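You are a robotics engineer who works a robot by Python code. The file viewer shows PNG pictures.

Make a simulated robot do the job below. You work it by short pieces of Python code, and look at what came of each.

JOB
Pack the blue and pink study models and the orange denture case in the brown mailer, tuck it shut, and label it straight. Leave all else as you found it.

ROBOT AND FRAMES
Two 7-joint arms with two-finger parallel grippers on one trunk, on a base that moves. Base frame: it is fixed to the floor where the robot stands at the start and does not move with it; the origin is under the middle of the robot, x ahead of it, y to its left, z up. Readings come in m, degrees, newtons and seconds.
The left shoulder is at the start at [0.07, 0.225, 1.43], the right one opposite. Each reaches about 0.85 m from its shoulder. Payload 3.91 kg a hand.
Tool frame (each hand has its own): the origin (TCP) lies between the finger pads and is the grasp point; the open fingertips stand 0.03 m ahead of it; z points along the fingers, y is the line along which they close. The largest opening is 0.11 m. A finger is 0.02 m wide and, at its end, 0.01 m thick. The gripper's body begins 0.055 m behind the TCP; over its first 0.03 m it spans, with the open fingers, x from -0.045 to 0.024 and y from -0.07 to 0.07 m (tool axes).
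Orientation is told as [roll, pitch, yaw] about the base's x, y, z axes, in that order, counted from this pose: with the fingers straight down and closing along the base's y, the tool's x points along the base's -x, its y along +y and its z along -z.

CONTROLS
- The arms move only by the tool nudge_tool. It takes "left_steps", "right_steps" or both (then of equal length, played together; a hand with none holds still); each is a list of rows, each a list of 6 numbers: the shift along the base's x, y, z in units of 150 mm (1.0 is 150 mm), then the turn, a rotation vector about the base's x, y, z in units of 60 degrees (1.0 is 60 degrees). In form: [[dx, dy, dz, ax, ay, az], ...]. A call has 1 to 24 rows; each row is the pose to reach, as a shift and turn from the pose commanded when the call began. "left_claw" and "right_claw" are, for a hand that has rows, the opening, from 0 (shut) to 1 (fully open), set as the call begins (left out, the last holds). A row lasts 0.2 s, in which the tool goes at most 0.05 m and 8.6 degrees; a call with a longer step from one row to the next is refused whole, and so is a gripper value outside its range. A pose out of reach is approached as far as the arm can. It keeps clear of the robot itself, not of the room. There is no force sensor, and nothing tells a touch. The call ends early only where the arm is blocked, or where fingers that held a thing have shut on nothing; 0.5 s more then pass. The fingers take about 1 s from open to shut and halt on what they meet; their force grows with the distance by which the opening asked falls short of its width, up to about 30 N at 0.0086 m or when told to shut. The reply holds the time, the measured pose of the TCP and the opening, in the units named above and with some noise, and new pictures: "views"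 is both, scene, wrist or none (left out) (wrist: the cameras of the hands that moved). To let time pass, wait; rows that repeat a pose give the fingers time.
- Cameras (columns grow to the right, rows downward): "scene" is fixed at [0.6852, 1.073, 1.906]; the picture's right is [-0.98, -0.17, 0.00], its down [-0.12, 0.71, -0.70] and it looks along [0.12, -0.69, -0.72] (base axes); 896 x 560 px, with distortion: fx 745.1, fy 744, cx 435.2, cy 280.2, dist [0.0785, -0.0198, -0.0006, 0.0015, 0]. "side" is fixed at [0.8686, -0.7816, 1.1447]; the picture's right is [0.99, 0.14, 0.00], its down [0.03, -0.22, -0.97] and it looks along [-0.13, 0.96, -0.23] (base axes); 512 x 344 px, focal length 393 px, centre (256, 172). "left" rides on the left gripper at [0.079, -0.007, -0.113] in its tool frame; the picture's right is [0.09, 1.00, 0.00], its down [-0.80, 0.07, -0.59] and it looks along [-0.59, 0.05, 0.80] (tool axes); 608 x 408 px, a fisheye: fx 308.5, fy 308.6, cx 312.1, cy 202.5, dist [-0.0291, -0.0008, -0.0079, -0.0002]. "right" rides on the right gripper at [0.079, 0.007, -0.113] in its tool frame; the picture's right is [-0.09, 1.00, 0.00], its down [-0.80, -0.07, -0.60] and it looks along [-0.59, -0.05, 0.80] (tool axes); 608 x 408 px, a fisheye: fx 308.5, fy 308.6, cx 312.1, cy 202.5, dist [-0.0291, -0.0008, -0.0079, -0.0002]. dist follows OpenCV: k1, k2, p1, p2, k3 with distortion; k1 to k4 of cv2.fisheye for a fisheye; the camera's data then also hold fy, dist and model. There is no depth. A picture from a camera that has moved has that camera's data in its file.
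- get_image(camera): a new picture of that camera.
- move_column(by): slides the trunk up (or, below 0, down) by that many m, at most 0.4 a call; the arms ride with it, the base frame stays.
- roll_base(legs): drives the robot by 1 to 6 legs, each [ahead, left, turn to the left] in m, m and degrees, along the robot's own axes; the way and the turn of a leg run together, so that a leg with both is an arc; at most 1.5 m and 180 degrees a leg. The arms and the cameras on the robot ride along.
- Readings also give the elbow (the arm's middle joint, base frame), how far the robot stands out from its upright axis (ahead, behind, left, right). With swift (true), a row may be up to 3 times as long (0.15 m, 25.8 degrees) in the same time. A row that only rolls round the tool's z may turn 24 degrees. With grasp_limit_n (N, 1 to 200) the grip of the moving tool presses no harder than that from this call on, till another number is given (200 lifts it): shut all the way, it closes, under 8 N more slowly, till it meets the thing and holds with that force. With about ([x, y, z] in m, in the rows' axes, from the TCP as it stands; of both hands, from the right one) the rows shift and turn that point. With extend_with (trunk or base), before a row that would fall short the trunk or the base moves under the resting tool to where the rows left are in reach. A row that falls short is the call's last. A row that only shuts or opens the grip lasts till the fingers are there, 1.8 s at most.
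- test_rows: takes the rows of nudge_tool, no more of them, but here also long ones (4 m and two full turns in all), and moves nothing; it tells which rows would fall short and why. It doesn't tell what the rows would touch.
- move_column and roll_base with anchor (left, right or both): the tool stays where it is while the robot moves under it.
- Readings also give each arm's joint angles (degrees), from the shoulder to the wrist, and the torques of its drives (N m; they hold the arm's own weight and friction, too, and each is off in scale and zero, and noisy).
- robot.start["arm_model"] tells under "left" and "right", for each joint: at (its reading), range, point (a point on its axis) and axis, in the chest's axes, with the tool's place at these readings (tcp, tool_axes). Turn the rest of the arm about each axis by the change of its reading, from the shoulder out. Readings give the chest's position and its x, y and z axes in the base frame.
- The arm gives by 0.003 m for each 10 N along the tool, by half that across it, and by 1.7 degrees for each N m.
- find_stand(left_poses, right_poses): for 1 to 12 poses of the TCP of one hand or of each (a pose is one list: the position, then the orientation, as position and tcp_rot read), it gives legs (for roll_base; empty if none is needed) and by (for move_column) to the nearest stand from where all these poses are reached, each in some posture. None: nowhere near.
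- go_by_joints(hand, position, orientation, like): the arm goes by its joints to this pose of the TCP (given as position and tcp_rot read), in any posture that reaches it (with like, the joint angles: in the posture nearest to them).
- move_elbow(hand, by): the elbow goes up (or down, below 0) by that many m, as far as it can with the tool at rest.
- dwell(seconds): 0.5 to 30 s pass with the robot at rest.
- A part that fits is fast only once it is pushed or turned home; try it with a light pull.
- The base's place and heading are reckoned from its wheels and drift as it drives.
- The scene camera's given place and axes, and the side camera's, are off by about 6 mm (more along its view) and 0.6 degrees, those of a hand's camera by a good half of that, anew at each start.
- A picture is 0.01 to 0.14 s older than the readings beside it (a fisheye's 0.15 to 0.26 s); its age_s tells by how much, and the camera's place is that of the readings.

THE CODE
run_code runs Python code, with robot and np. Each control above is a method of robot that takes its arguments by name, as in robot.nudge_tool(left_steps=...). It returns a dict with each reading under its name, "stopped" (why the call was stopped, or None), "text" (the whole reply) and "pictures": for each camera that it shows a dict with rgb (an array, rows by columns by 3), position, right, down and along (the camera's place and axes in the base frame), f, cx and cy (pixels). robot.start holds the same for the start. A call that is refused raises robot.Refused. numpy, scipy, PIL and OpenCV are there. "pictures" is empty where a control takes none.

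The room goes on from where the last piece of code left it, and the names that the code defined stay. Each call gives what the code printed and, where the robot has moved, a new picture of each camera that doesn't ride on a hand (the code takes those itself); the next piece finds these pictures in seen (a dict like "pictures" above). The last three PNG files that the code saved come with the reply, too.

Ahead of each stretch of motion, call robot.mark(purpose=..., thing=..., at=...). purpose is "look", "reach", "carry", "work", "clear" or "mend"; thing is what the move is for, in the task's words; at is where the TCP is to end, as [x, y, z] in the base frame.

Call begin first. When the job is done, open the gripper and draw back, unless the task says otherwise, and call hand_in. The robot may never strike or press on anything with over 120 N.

Request:
begin()

```text
The code runs in /workdir/runs/start0.
clock: 0.0
left_position: [0.5445, 0.2853, 0.949]
left_tcp_rot: [0.0, 0.1, -0.1]
left_gripper_width: 0.1099
left_joint angles: [18.4, 2.1, 6.2, 72.8, 3.9, -91.1, -10.4]
left_joint torques: [13.93, 1.53, 0.9, 8.2, 0.0, -0.08, -0.05]
left_elbow: [0.1829, 0.2383, 1.1522]
right_position: [0.3674, -0.0809, 1.0179]
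right_tcp_rot: [0.0, 0.1, 0.0]
right_gripper_width: 0.11
right_joint angles: [-8.5, 2.5, -24.1, 114.4, -4.5, -105.6, 28.6]
right_joint torques: [3.8, -2.39, 0.3, 11.53, 0.0, -0.03, 0.01]
right_elbow: [0.0443, -0.2308, 1.1324]
trunk travel left (down, up): [-0.925, 0.015]
robot x, y, heading: [-0.0006, -0.0024, 0.0]
stands out: [0.589, 0.265, 0.355, 0.295]
chest position: [0.0053, -0.0002, 1.4297]
chest axes: [[1.0, 0.0, -0.0031], [0.0, 1.0, -0.0006], [0.0031, 0.0006, 1.0]]
at 0 s; pictures: scene, side
```

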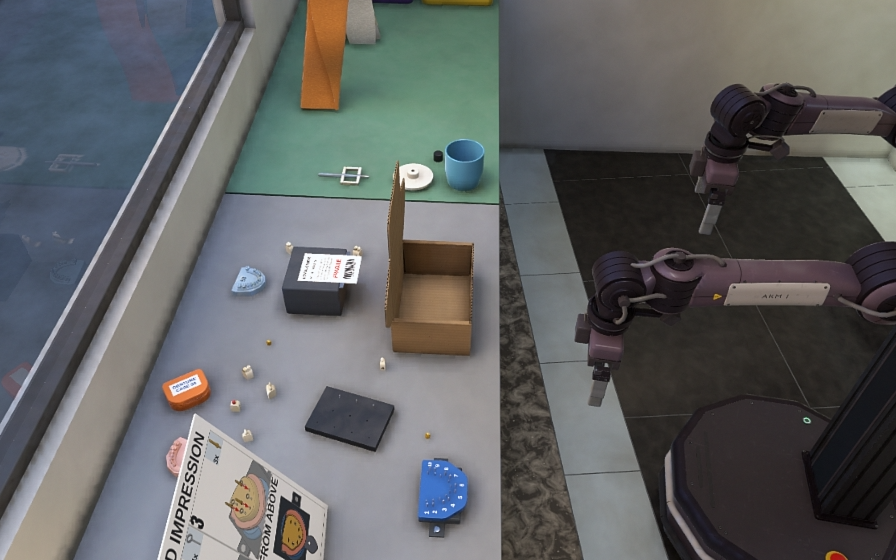

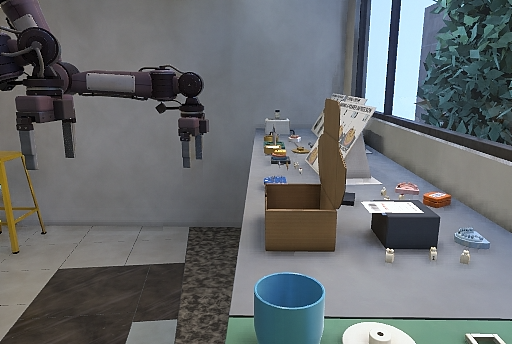

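```python
import cv2, json
from PIL import Image
print(robot.start.keys())
print(robot.start['text'])
print(json.dumps(robot.start['arm_model'], default=str))
P={}
for c in ['scene','side','left','right']:
    r=robot.get_image(camera=c)
    P[c]=r['pictures'][c]
    print(c,{k:v for k,v in P[c].items() if k!='rgb'})
def save(p,name,box=None,s=2):
    im=Image.fromarray(p['rgb'] if isinstance(p,dict) else p)
    if box: im=im.crop(box)
    im=im.resize((int(im.width*s),int(im.height*s)),Image.LANCZOS)
    im.save(name)
save(P['scene'],'a.png',(140,140,520,500),3.5)
save(P['side'],'b.png',(240,80,512,290),5)
save(np.hstack([P['left']['rgb'],P['right']['rgb']]),'c.png',None,1.5)
```

```text
dict_keys(['stopped', 'text', 'clock', 'left_position', 'left_tcp_rot', 'left_gripper_width', 'left_joint angles', 'left_joint torques', 'left_elbow', 'right_position', 'right_tcp_rot', 'right_gripper_width', 'right_joint angles', 'right_joint torques', 'right_elbow', 'trunk travel left (down, up)', 'robot x, y, heading', 'stands out', 'chest position', 'chest axes', 'pictures', 'arm_model'])
clock: 0.0
left_position: [0.5445, 0.2853, 0.949]
left_tcp_rot: [0.0, 0.1, -0.1]
left_gripper_width: 0.1099
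left_joint angles: [18.4, 2.1, 6.2, 72.8, 3.9, -91.1, -10.4]
left_joint torques: [13.93, 1.53, 0.9, 8.2, 0.0, -0.08, -0.05]
left_elbow: [0.1829, 0.2383, 1.1522]
right_position: [0.3674, -0.0809, 1.0179]
right_tcp_rot: [0.0, 0.1, 0.0]
right_gripper_width: 0.11
right_joint angles: [-8.5, 2.5, -24.1, 114.4, -4.5, -105.6, 28.6]
right_joint torques: [3.8, -2.39, 0.3, 11.53, 0.0, -0.03, 0.01]
right_elbow: [0.0443, -0.2308, 1.1324]
trunk travel left (down, up): [-0.925, 0.015]
robot x, y, heading: [-0.0006, -0.0024, 0.0]
stands out: [0.589, 0.265, 0.355, 0.295]
chest position: [0.0053, -0.0002, 1.4297]
chest axes: [[1.0, 0.0, -0.0031], [0.0, 1.0, -0.0006], [0.0031, 0.0006, 1.0]]
{"left": {"at": [18.35, 2.13, 6.18, 72.77, 3.87, -91.12, -10.4], "range": [[-66.0, 170.0], [-23.0, 147.0], [-147.0, 147.0], [2.0, 144.0], [-84.0, 84.0], [-115.0, 115.0], [-172.0, 172.0]], "point": [[0.0655, 0.1542, 0.0005], [0.0655, 0.2242, 0.0005], [0.0941, 0.2276, -0.0847], [0.1796, 0.2376, -0.2773], [0.4632, 0.2701, -0.2903], [0.5369, 0.2836, -0.2884], [0.5372, 0.2837, -0.3434]], "axis": [[0.0, -1.0, -0.0006], [0.9482, -0.0002, 0.3178], [-0.3176, -0.0377, 0.9475], [0.1137, -0.9935, -0.0014], [-0.0244, -0.0042, 0.9997], [0.1805, -0.9836, 0.0003], [-0.0052, -0.0007, 1.0]], "slides": [false, false, false, false, false, false, false], "tcp": [0.5379, 0.2838, -0.4784], "tool_axes": [[-1.0, 0.0, -0.0052], [0.0, 1.0, 0.0007], [0.0052, 0.0007, -1.0]]}, "right": {"at": [-8.45, 2.52, -24.13, 114.43, -4.5, -105.62, 28.57], "range": [[-66.0, 170.0], [-23.0, 147.0], [-147.0, 147.0], [2.0, 144.0], [-84.0, 84.0], [-115.0, 115.0], [-172.0, 172.0]], "point": [[0.0655, -0.1558, 0.0003], [0.0655, -0.2258, 0.0003], [0.0526, -0.2297, -0.0887], [0.0404, -0.2307, -0.2993], [0.2958, -0.117, -0.2406], [0.3592, -0.0824, -0.2201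], [0.3595, -0.0824, -0.2751]], "axis": [[0.0, -1.0, -0.0006], [-0.9896, -0.0001, 0.1439], [-0.1438, -0.0434, -0.9887], [0.4104, -0.9117, -0.0197], [0.2415, 0.1295, -0.9617], [0.4782, -0.8783, 0.0019], [0.0053, 0.0008, -1.0]], "slides": [false, false, false, false, false, false, false], "tcp": [0.3602, -0.0823, -0.4101], "tool_axes": [[-1.0, 0.0, -0.0053], [0.0, 1.0, 0.0008], [0.0053, 0.0008, -1.0]]}}
scene {'position': array([0.6852, 1.073 , 1.906 ]), 'right': array([-0.9849, -0.173 ,  0.    ]), 'down': array([-0.124 ,  0.7056, -0.6977]), 'along': array([ 0.1207, -0.6872, -0.7164]), 'f': 745.1, 'cx': 435.2, 'cy': 280.2, 'fy': 744.0, 'dist': array([ 0.0785, -0.0198, -0.0006,  0.0015,  0.    ]), 'model': 'radial', 'age_s': 0.036}
side {'position': array([ 0.8686, -0.7816,  1.1447]), 'right': array([0.9907, 0.1361, 0.    ]), 'down': array([ 0.0309, -0.2249, -0.9739]), 'along': array([-0.1326,  0.9648, -0.227 ]), 'f': 392.6, 'cx': 256.0, 'cy': 172.0, 'age_s': 0.027}
left {'position': array([0.4661, 0.2775, 1.06  ]), 'right': array([-8.86e-02,  9.96e-01, -3.00e-04]), 'down': array([0.8021, 0.0715, 0.5929]), 'along': array([ 0.5906,  0.0523, -0.8052]), 'f': 308.5, 'cx': 312.1, 'cy': 202.5, 'fy': 308.6, 'dist': array([-0.0291, -0.0008, -0.0079, -0.0002]), 'model': 'fisheye', 'age_s': 0.208}
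right {'position': array([ 0.2876, -0.0743,  1.1298]), 'right': array([ 0.0888,  0.996 , -0.001 ]), 'down': array([ 0.8029, -0.071 ,  0.5918]), 'along': array([ 0.5894, -0.0533, -0.806 ]), 'f': 308.5, 'cx': 312.1, 'cy': 202.5, 'fy': 308.6, 'dist': array([-0.0291, -0.0008, -0.0079, -0.0002]), 'model': 'fisheye', 'age_s': 0.254}
at 0 s; pictures: a.png, b.png, c.png
```

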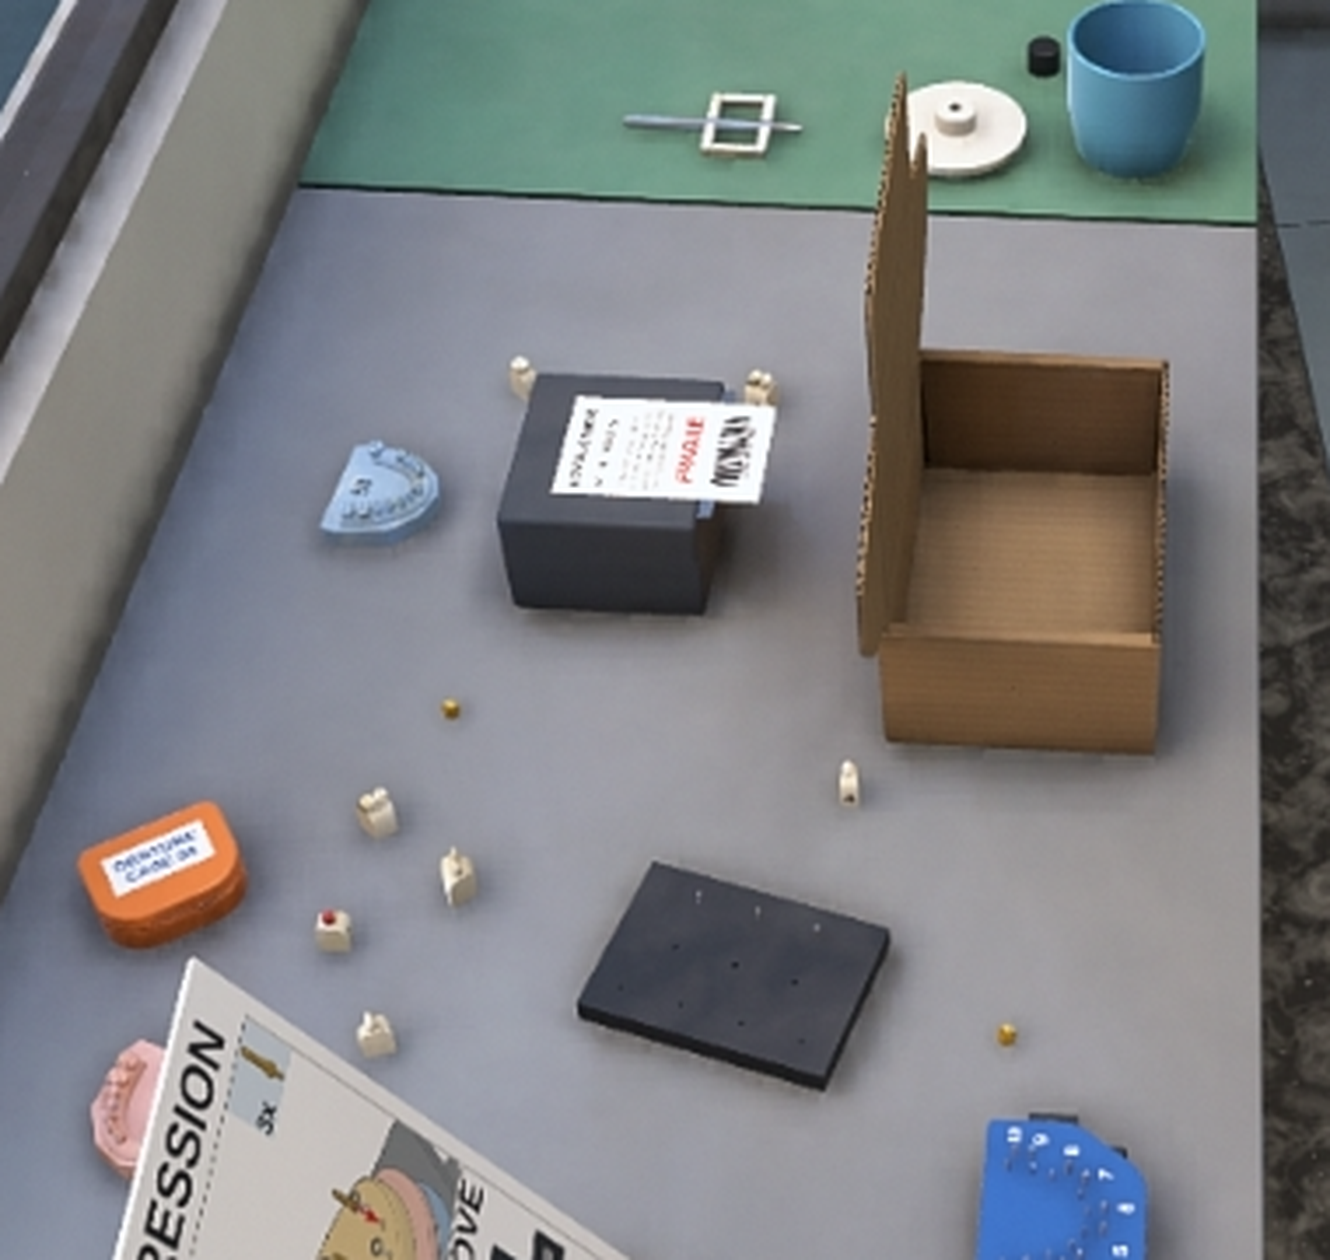

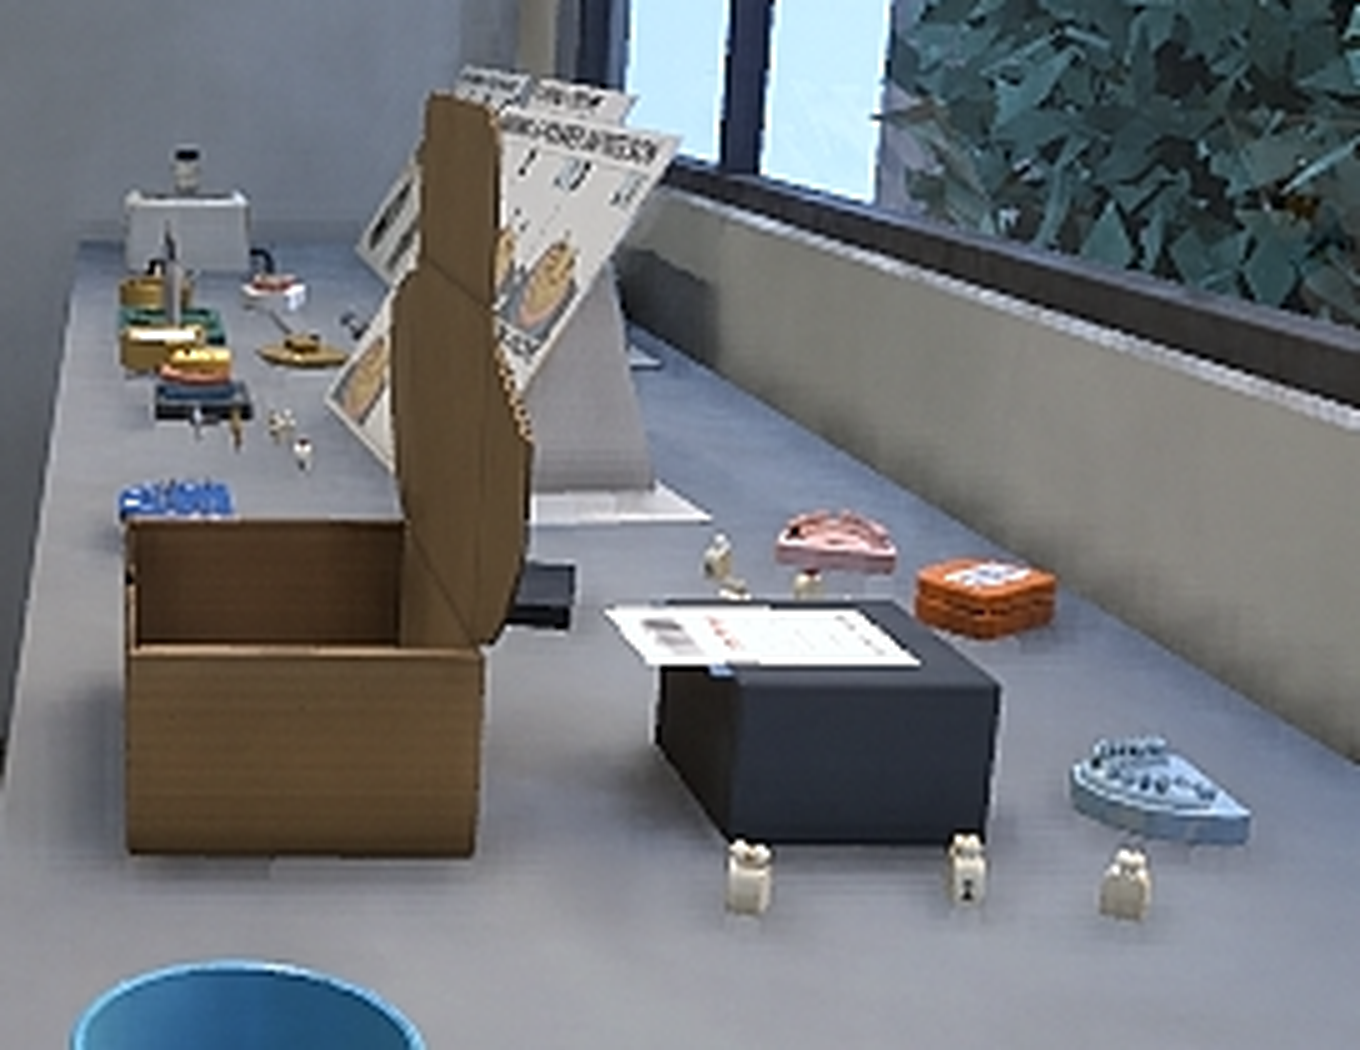

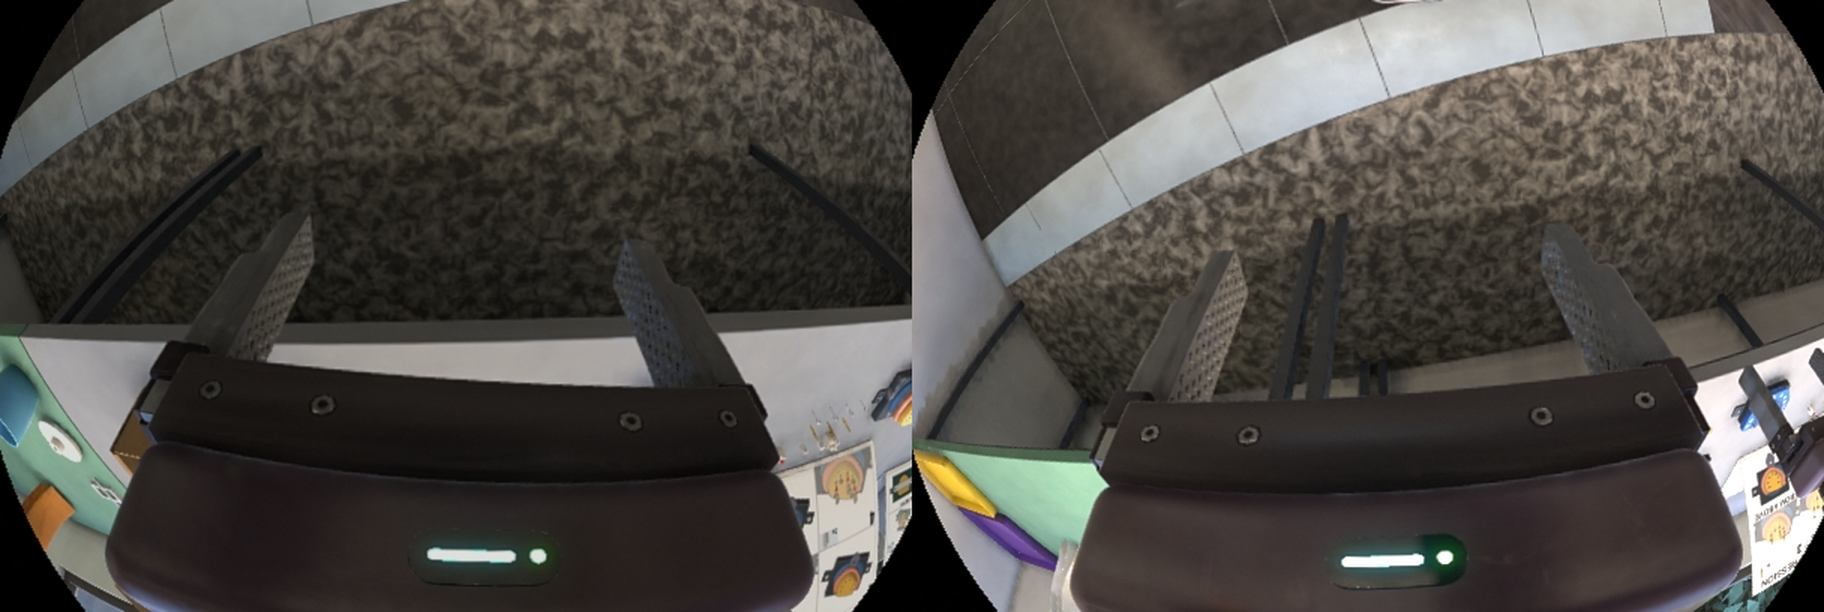

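```python
from scipy.spatial.transform import Rotation as Rot
from PIL import ImageDraw
def KD(p):
    K=np.array([[p['f'],0,p['cx']],[0,p.get('fy',p['f']),p['cy']],[0,0,1.]])
    return K,np.array(p.get('dist',np.zeros(5)),float)
def Rc(p):
    M=np.array([p['right'],p['down'],p['along']],float).T
    U,_,Vt=np.linalg.svd(M); return U@Vt
def ray(p,uv):
    K,D=KD(p); a=np.array(uv,float).reshape(1,1,2)
    n=(cv2.fisheye.undistortPoints(a,K,D) if p.get('model')=='fisheye' else cv2.undistortPoints(a,K,D)).ravel()
    d=Rc(p)@np.array([n[0],n[1],1.]); return np.array(p['position'],float),d/np.linalg.norm(d)
def proj(p,X):
    X=np.atleast_2d(np.array(X,float)); K,D=KD(p)
    Xc=(X-p['position'])@Rc(p)
    if p.get('model')=='fisheye':
        r=np.hypot(Xc[:,0],Xc[:,1])+1e-12; th=np.arctan2(r,Xc[:,2])
        td=th*(1+D[0]*th**2+D[1]*th**4+D[2]*th**6+D[3]*th**8)
        return np.c_[K[0,0]*td*Xc[:,0]/r+K[0,2],K[1,1]*td*Xc[:,1]/r+K[1,2]]
    return cv2.projectPoints(Xc.reshape(-1,1,3),np.zeros(3),np.zeros(3),K,D)[0].reshape(-1,2)
def onz(p,uv,z):
    o,d=ray(p,uv); return o+d*(z-o[2])/d[2]
def tri(*obs):
    A=np.zeros((3,3));b=np.zeros(3);rs=[]
    for p,uv in obs:
        o,d=ray(p,uv);M=np.eye(3)-np.outer(d,d);A+=M;b+=M@o;rs.append((o,M))
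    X=np.linalg.solve(A,b)
    return X,[round(float(np.linalg.norm(M@(X-o))),4) for o,M in rs]
def avg(c,n=6):
    ps=[robot.get_image(camera=c)['pictures'][c] for _ in range(n)]
    p=dict(ps[-1]); p['rgb']=np.mean([q['rgb'].astype(float) for q in ps],0).round().astype(np.uint8)
    for k in ['position','right','down','along']: p[k]=np.mean([q[k] for q in ps],0)
    return p
def zoom(p,name,box,s,pts=None,lines=None,gam=1.0,grid=10):
    a=p['rgb']
    if gam!=1: a=(255*(a/255.)**gam).astype(np.uint8)
    im=Image.fromarray(a).crop(box); im=im.resize((int(im.width*s),int(im.height*s)),Image.BICUBIC)
    d=ImageDraw.Draw(im)
    T=lambda u,v:((u-box[0]+.5)*s,(v-box[1]+.5)*s)
    if grid:
        for u in range(-(-box[0]//grid)*grid,box[2],grid):
            x,_=T(u,0); d.line([x,0,x,8],fill='yellow'); d.text((x+2,8),str(u),fill='yellow')
        for v in range(-(-box[1]//grid)*grid,box[3],grid):
            _,y=T(0,v); d.line([0,y,8,y],fill='yellow'); d.text((10,y-5),str(v),fill='yellow')
    if pts is not None:
        for u,v in proj(p,pts):
            x,y=T(u,v); d.ellipse([x-3,y-3,x+3,y+3],outline='red')
    if lines is not None:
        for L in lines:
            L=np.array(L,float); Q=np.vstack([np.linspace(L[i],L[i+1],12) for i in range(len(L)-1)])
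            d.line([T(u,v) for u,v in proj(p,Q)],fill=(0,255,0),width=1)
    im.save(name)
np.set_printoptions(precision=4,suppress=True,linewidth=150)
S0=avg('scene');D0=avg('side')
zoom(S0,'a.png',(370,150,490,365),6,gam=.75)
zoom(D0,'b.png',(255,90,365,260),8,gam=.7)
print(robot.get_image(camera='side')['text'])
```

```text
taken
at 0 s; pictures: a.png, b.png
```

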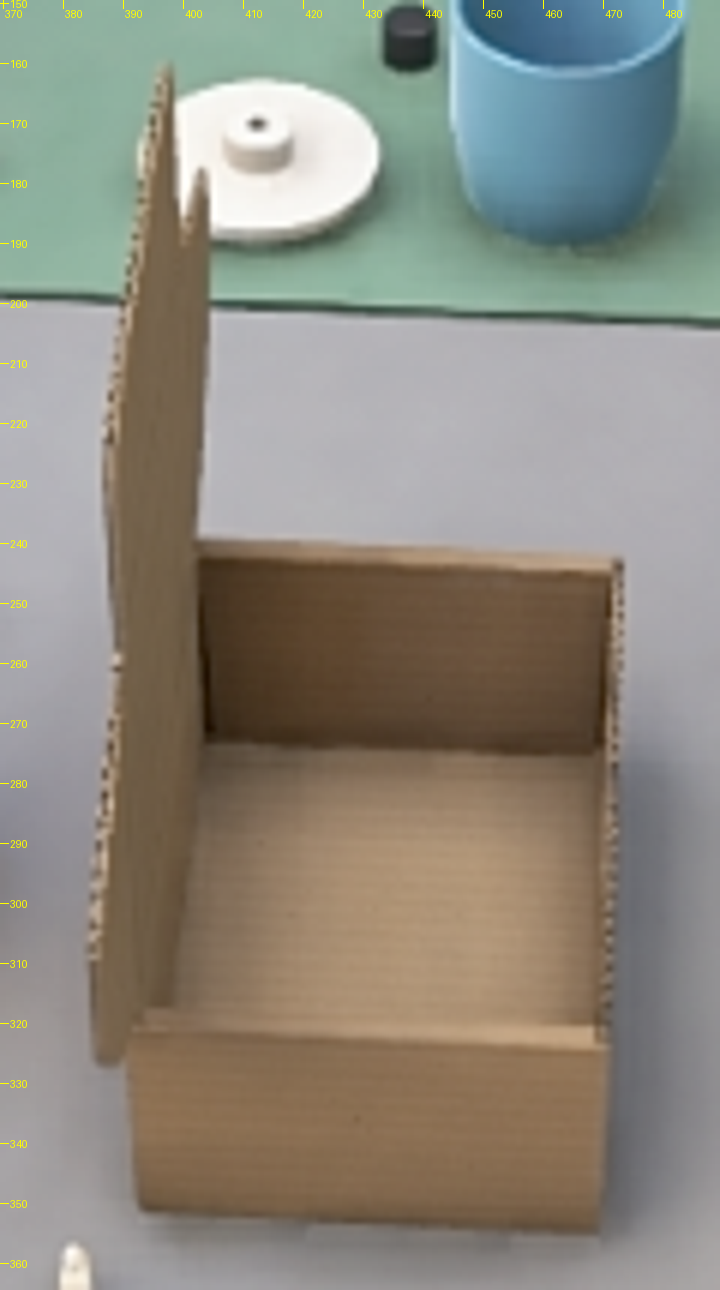

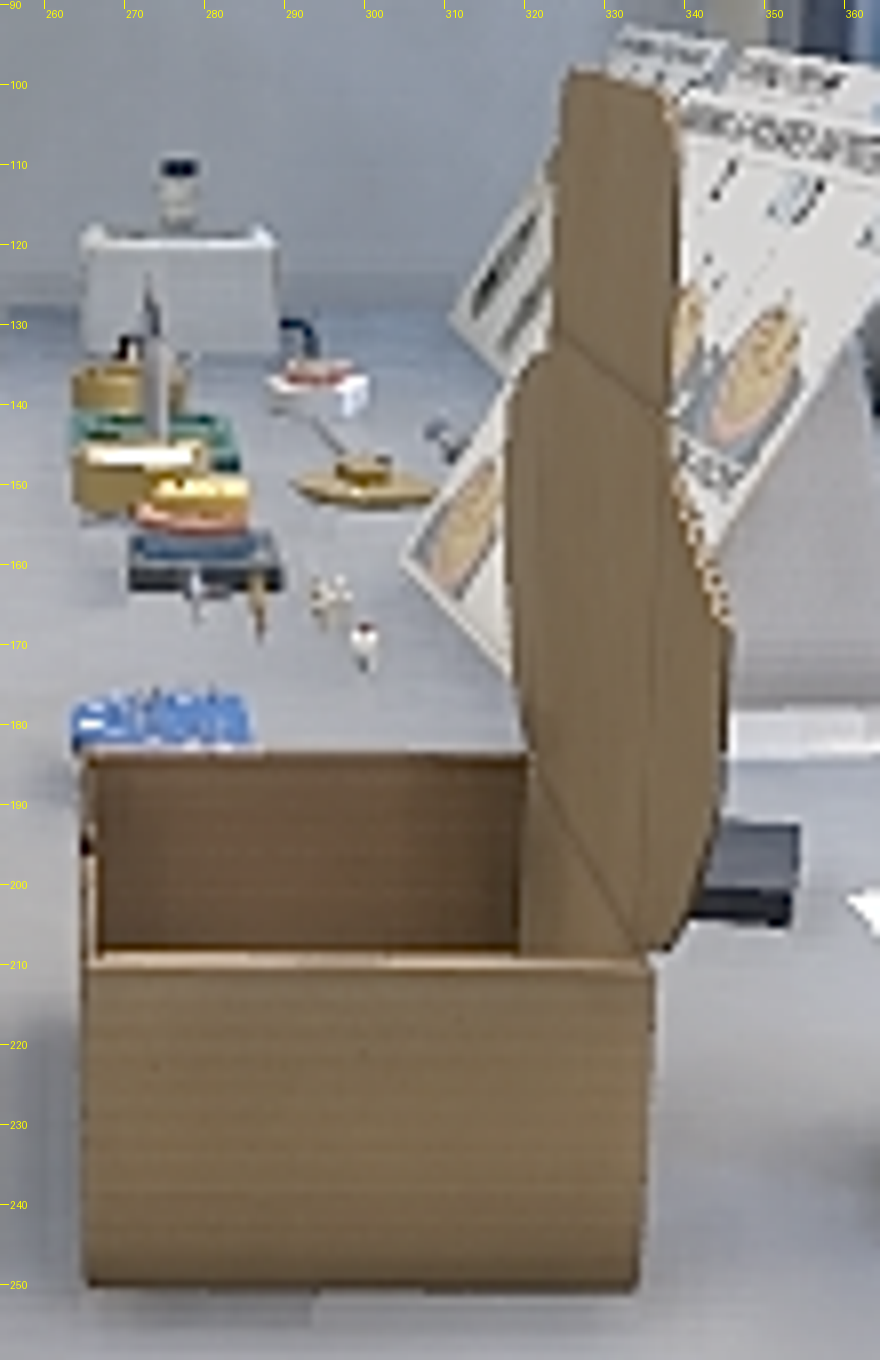

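```python
pairs={'FR':((473,243),(264.5,210.5)),'BR':((401,239.5),(336,210.5)),'FL':((470.5,323.5),(265,183.3)),'BL':((390.7,320.5),(320.5,183.5)),
'flapR':((397,160),(337.5,101)),'lidR':((400,190),(338,141.5)),'lidL':((389,258),(323.5,131)),'flapL':((387.5,221),(326,98.3))}
for k,(a,b) in pairs.items(): print(k,*tri((S0,a),(D0,b)))
zoom(S0,'a.png',(220,230,380,330),8)
zoom(D0,'b.png',(355,175,500,270),9)
zoom(S0,'c.png',(150,330,300,490),7)
```

```text
FR [ 0.7912 -0.0224  0.8861] [0.0093, 0.0093]
BR [ 0.9353 -0.0023  0.8879] [0.0089, 0.0089]
FL [0.7668 0.1911 0.8869] [0.0084, 0.0084]
BL [0.9091 0.2121 0.8877] [0.0092, 0.0092]
flapR [0.9293 0.0301 1.1076] [0.0082, 0.0082]
lidR [0.9315 0.0131 1.0277] [0.0067, 0.0067]
lidL [0.9105 0.1932 1.0263] [0.0089, 0.0089]
flapL [0.9118 0.1888 1.1054] [0.0076, 0.0076]
at 0 s; pictures: a.png, b.png, c.png
```

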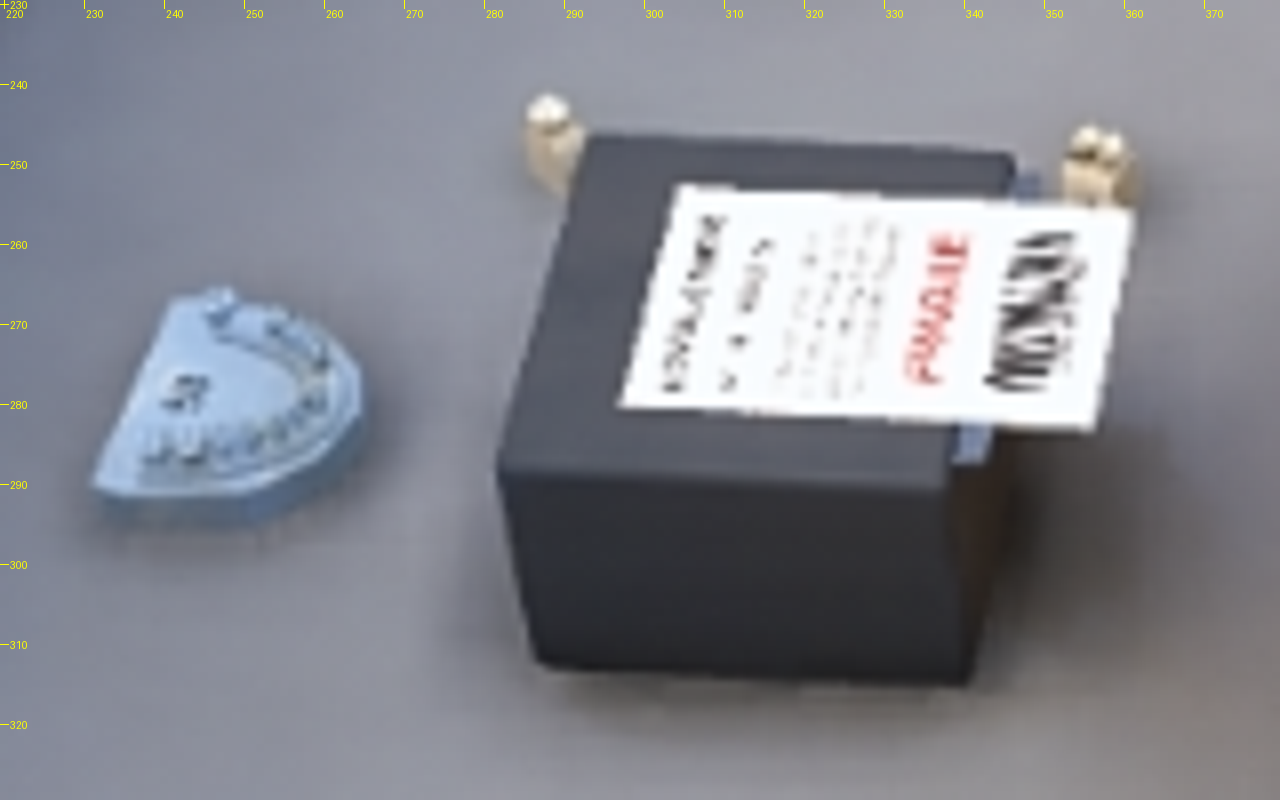

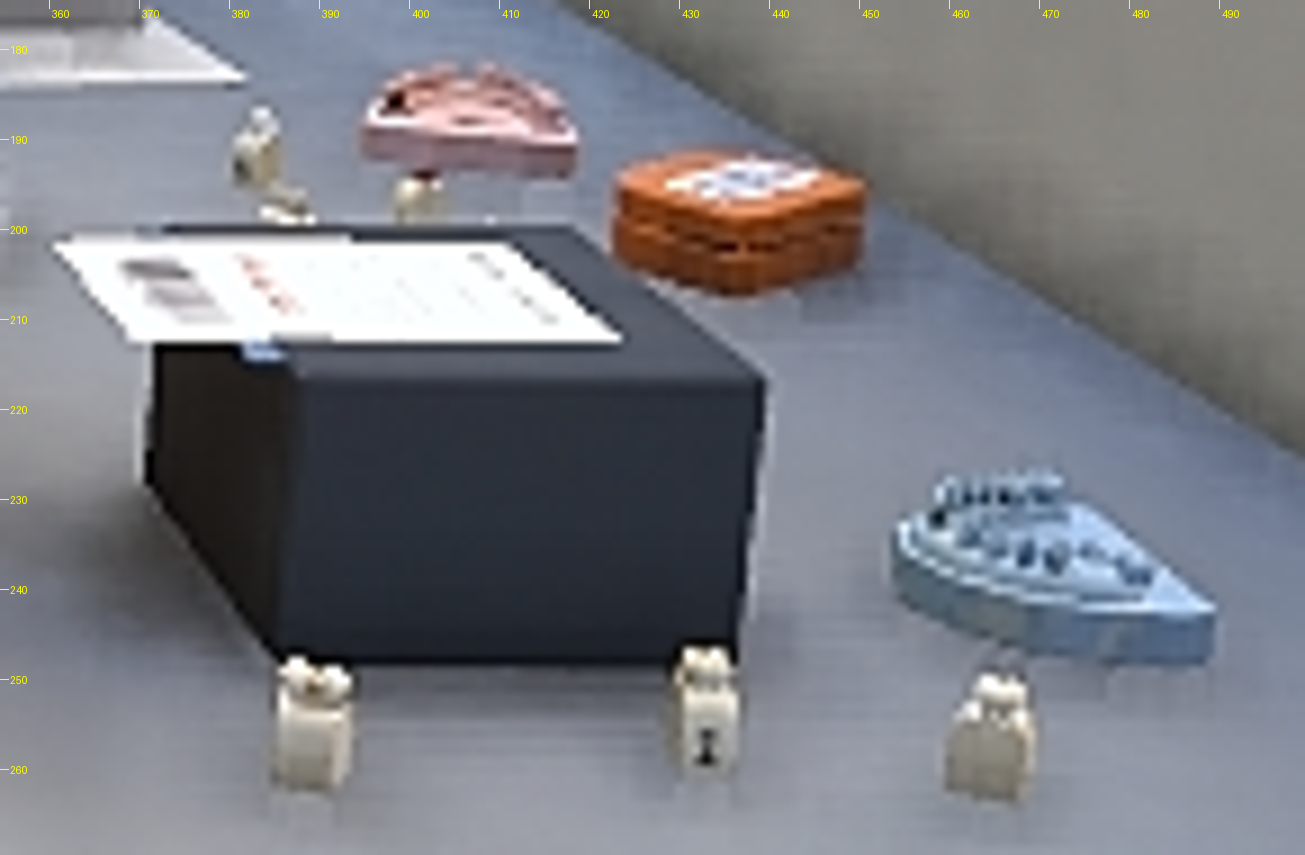

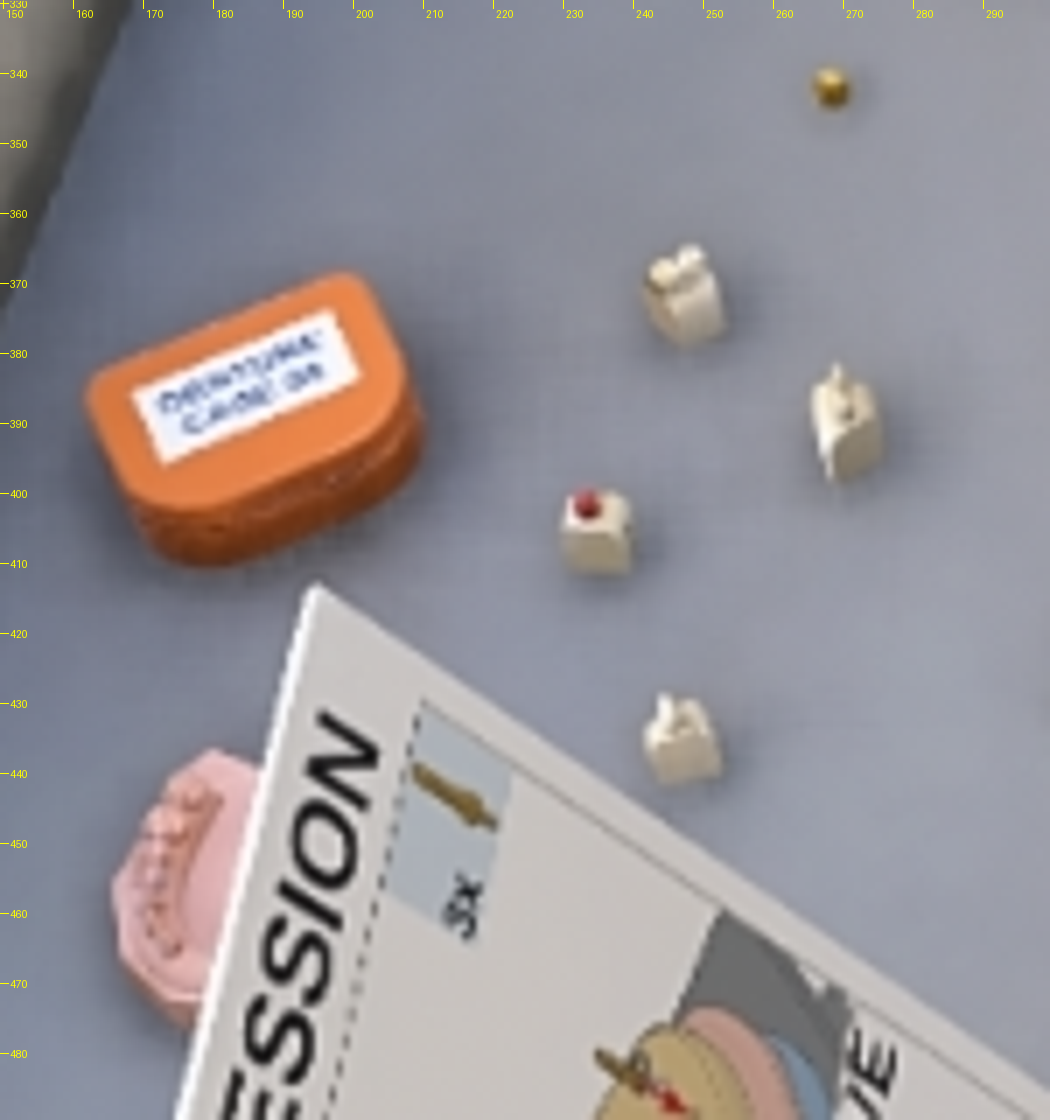

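```python
zoom(S0,'a.png',(565,320,635,415),11,gam=.6)
zoom(S0,'b.png',(680,150,750,245),11,gam=.6)
zoom(D0,'c.png',(0,95,220,180),7,gam=.7)
```

```text
at 0 s; pictures: a.png, b.png, c.png
```

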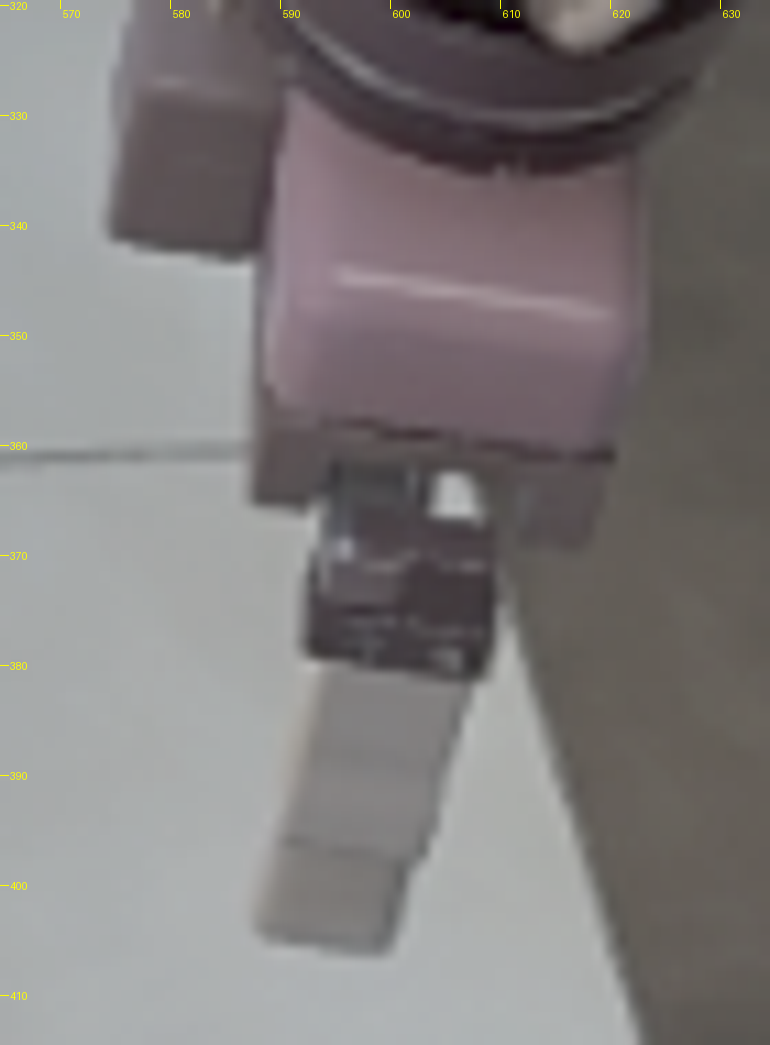

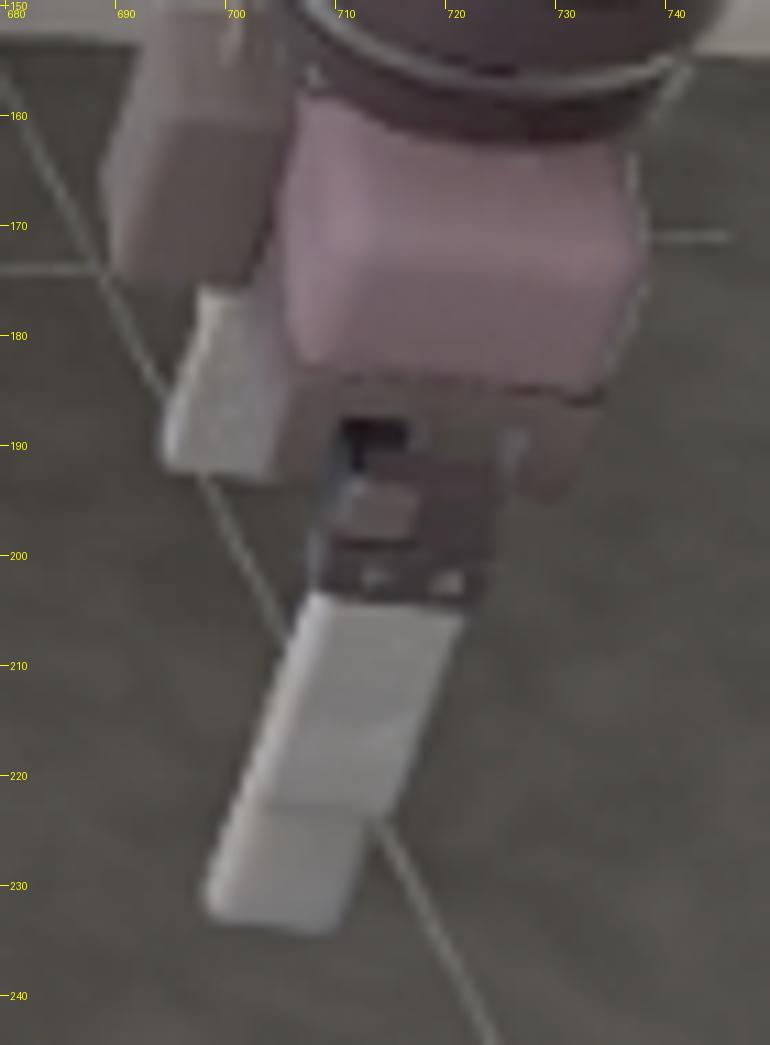

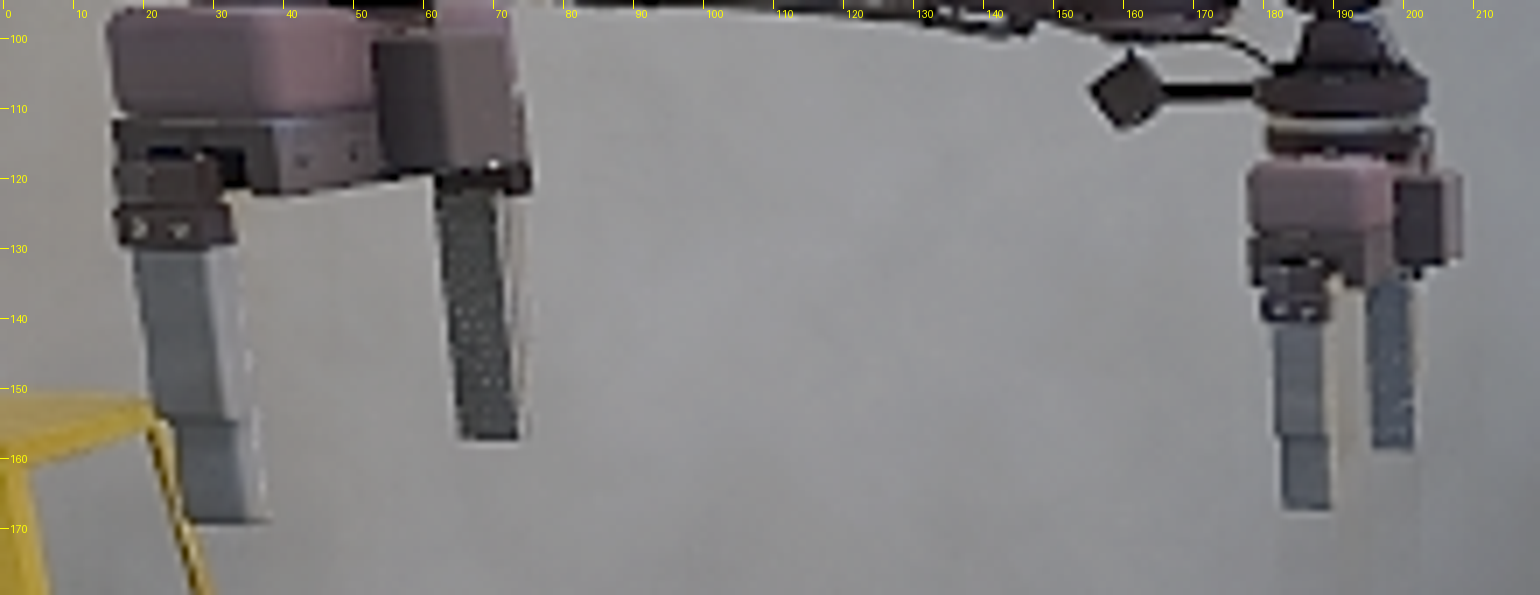

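```python
from scipy.optimize import least_squares
def adj(p,x):
    q=dict(p); R=Rot.from_rotvec(x[3:6]).as_matrix()@Rc(p)
    q['position']=np.array(p['position'])+x[:3]; q['right'],q['down'],q['along']=R.T
    return q
knownS=[((0.5445,0.2853+.063,0.919),(593.7,405.5)),((0.3674,-0.0809+.063,.9879),(704.2,234)),((0.3774,-0.1359,.9879),(694.8,192.5))]
knownD=[((0.3774,-0.1359,.9879),(37.7,168.8)),((0.3674,-0.0259,.9879),(69.2,157.3)),((0.5445,0.2853-.063,.919),(186,167.3)),((0.5445,.3403,.919),(198.5,158.6))]
pairs={'FR':((473,243),(264.5,210.5)),'FL':((470.5,323.5),(265,183.3)),'BL':((390.7,320.5),(320.5,183.5)),
'lab1':((361.5,255.7),(369,212.5)),'lab2':((356.3,283.2),(360.2,201.3)),'lab3':((296.8,280.3),(410.8,201.6)),'lab4':((304.3,252.5),(424,212.6)),
'prn1':((292.5,246.3),(439.7,216.7)),'prn2':((281.7,288),(418,199.6)),'prn3':((346.3,248.7),(388,216.3)),'prn4':((340.8,315.2),(370.5,228.3)),
'blue1':((240.7,266.8),(489.5,242)),'red':((233.5,401.5),(401.7,193.7)),'caselab':((184.5,384.8),(437.2,194.2)),'card':((194.7,412.8),(376.5,107)),
't1':((356.5,248),(389.5,249.7)),'t2':((288,243),(433,248)),'pink':((180.3,436.7),(418.8,190.2))}
def res(x):
    s=adj(S0,x[:6]);d=adj(D0,x[6:12]);r=[]
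    for X,uv in knownS:r+=list((proj(s,X)[0]-uv)/.7)
    for X,uv in knownD:r+=list((proj(d,X)[0]-uv)/.5)
    for k,(a,b) in pairs.items():
        X,_=tri((s,a),(d,b)); r+=list((proj(s,X)[0]-a)/.5)+list((proj(d,X)[0]-b)/.5)
    r+=list(x[:3]/.006)+list(x[3:6]/.008)+list(x[6:9]/.006)+list(x[9:12]/.008)
    return np.array(r)
sol=least_squares(res,np.zeros(12),x_scale=.01,diff_step=None);print(sol.x,sol.cost,np.round(sol.fun[:14],1))
XS,XD=sol.x[:6],sol.x[6:]
S=adj(S0,XS);D=adj(D0,XD)
pairs2=dict(pairs,**{'BR':((401,239.5),(336,210.5)),'flapR':((397,160),(337.5,101)),'lidR':((400,190),(338,141.5)),'lidL':((389,258),(323.5,131)),'flapL':((387.5,221),(326,98.3))})
for k,(a,b) in pairs2.items(): print(k,*tri((S,a),(D,b)))
```

```text
[ 0.0028 -0.0077  0.0063  0.0041  0.012  -0.0025  0.008   0.0006  0.0111 -0.0038 -0.0112  0.006 ] 604.7645327702146 [ 0.9 -0.2  0.5 -0.6 -0.1 -0.4  0.8  0.4 -0.8  0.1  1.2 -0.3  0.7  0.1]
FR [ 0.7877 -0.0196  0.8917] [0.0, 0.0]
FL [0.7632 0.1916 0.8924] [0.0001, 0.0001]
BL [0.9053 0.2115 0.8935] [0.0004, 0.0004]
lab1 [1.0037 0.0425 0.8785] [0.0019, 0.0019]
lab2 [0.9945 0.1188 0.8792] [0.0011, 0.0011]
lab3 [1.1091 0.1319 0.8802] [0.0025, 0.0025]
lab4 [1.1179 0.0549 0.8801] [0.0031, 0.0031]
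prn1 [1.1463 0.0403 0.8781] [0.0024, 0.0024]
prn2 [1.1312 0.1556 0.879 ] [0.0022, 0.0022]
prn3 [1.0395 0.0269 0.8773] [0.0027, 0.0027]
prn4 [1.0257 0.1412 0.8054] [0.0018, 0.0018]
blue1 [1.2583 0.0604 0.8203] [0.0035, 0.0035]
red [1.1482 0.3856 0.8277] [0.0004, 0.0004]
caselab [1.242  0.3708 0.835 ] [0.0014, 0.0014]
card [1.0859 0.564  1.0695] [0.0026, 0.0026]
t1 [ 1.0364 -0.0294  0.8272] [0.0031, 0.0031]
t2 [1.1509 0.0028 0.8342] [0.0224, 0.0224]
pink [1.2146 0.4618 0.8195] [0.002, 0.002]
BR [ 0.9318 -0.0014  0.8939] [0.0012, 0.0012]
flapR [0.9257 0.0302 1.1135] [0.0006, 0.0006]
lidR [0.9279 0.0137 1.0338] [0.0018, 0.0018]
lidL [0.9067 0.1925 1.0322] [0.0015, 0.0015]
flapL [0.908  0.1879 1.1112] [0.0009, 0.0009]
at 0 s; pictures: none, as the robot has not moved
```

```python
pairs['t2']=((288,243),(465.7,251.3))
sol=least_squares(res,np.zeros(12),x_scale=.01,loss='soft_l1');print(sol.x,sol.cost,np.round(sol.fun[:14],1))
XS,XD=sol.x[:6],sol.x[6:]
S=adj(S0,XS);D=adj(D0,XD)
pairs2.update(pairs)
for k,(a,b) in pairs2.items(): print(k,*tri((S,a),(D,b)))
def ortho(p,name,xr,yr,z,res=.0005,gam=1,step=.05,lines=None):
    xs=np.arange(xr[1],xr[0],-res);ys=np.arange(yr[1],yr[0],-res)
    Y,X=np.meshgrid(ys,xs)
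    uv=proj(p,np.c_[X.ravel(),Y.ravel(),np.full(X.size,z)]).astype(np.float32).reshape(*X.shape,2)
    a=cv2.remap(p['rgb'],uv[...,0],uv[...,1],cv2.INTER_CUBIC)
    if gam!=1:a=(255*(a/255.)**gam).astype(np.uint8)
    im=Image.fromarray(a);d=ImageDraw.Draw(im)
    for x in np.arange(np.ceil(xr[0]/step)*step,xr[1],step):
        d.text((2,(xr[1]-x)/res-5),'%.3f'%x,fill='yellow')
        for y in np.arange(np.ceil(yr[0]/step)*step,yr[1],step):
            u,v=(yr[1]-y)/res,(xr[1]-x)/res
            d.line([u-3,v,u+3,v],fill='yellow');d.line([u,v-3,u,v+3],fill='yellow');d.text((u-12,2),'%.3f'%y,fill='yellow')
    if lines is not None:
        for L in lines: d.line([((yr[1]-q[1])/res,(xr[1]-q[0])/res) for q in L],fill=(0,255,0))
    if name: im.save(name)
    return a
ortho(S,'a.png',(0.0,1.45),(-.45,1.0),.805,res=.0012,step=.1)
save(S,'b.png',None,1.8)
save(D,'c.png',None,3)
```

```text
[-0.0051 -0.0032 -0.0003 -0.0024  0.0066 -0.0007  0.0038 -0.0017  0.0011  0.0022 -0.0008 -0.0008] 6.119604266505508 [ 0.1 -0.   0.2 -0.3 -0.4  0.3  0.5 -0.1 -1.5  0.3  0.6 -0.5 -0.3  0.3]
FR [ 0.7872 -0.0256  0.8892] [0.0005, 0.0005]
FL [0.763  0.1882 0.8903] [0.0004, 0.0004]
BL [0.9052 0.2067 0.8902] [0.0004, 0.0004]
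lab1 [1.0032 0.0355 0.8744] [0.0001, 0.0001]
lab2 [0.9942 0.1126 0.8752] [0.0002, 0.0002]
lab3 [1.1091 0.1253 0.8753] [0.0004, 0.0004]
lab4 [1.1177 0.0478 0.8753] [0.0004, 0.0004]
prn1 [1.146  0.0331 0.8731] [0.0006, 0.0006]
prn2 [1.1314 0.1491 0.874 ] [0.0002, 0.0002]
prn3 [1.039  0.0197 0.8731] [0.0005, 0.0005]
prn4 [1.0253 0.1353 0.8017] [0.0, 0.0]
blue1 [1.2582 0.0536 0.8149] [0.0005, 0.0005]
red [1.1488 0.3808 0.8229] [0.0004, 0.0004]
caselab [1.243  0.3656 0.8294] [0.0, 0.0]
card [1.088  0.5603 1.0644] [0.0003, 0.0003]
t1 [ 1.0354 -0.0367  0.8234] [0.0003, 0.0003]
t2 [ 1.1812 -0.0248  0.8239] [0.0001, 0.0001]
pink [1.2157 0.4573 0.8143] [0.0013, 0.0013]
BR [ 0.9312 -0.0085  0.8903] [0.0003, 0.0003]
flapR [0.9262 0.0208 1.1082] [0.0006, 0.0006]
lidR [0.928  0.0053 1.0291] [0.0013, 0.0013]
lidL [0.9071 0.1869 1.028 ] [0.0008, 0.0008]
flapL [0.9088 0.1814 1.1065] [0.0002, 0.0002]
at 0 s; pictures: a.png, b.png, c.png
```

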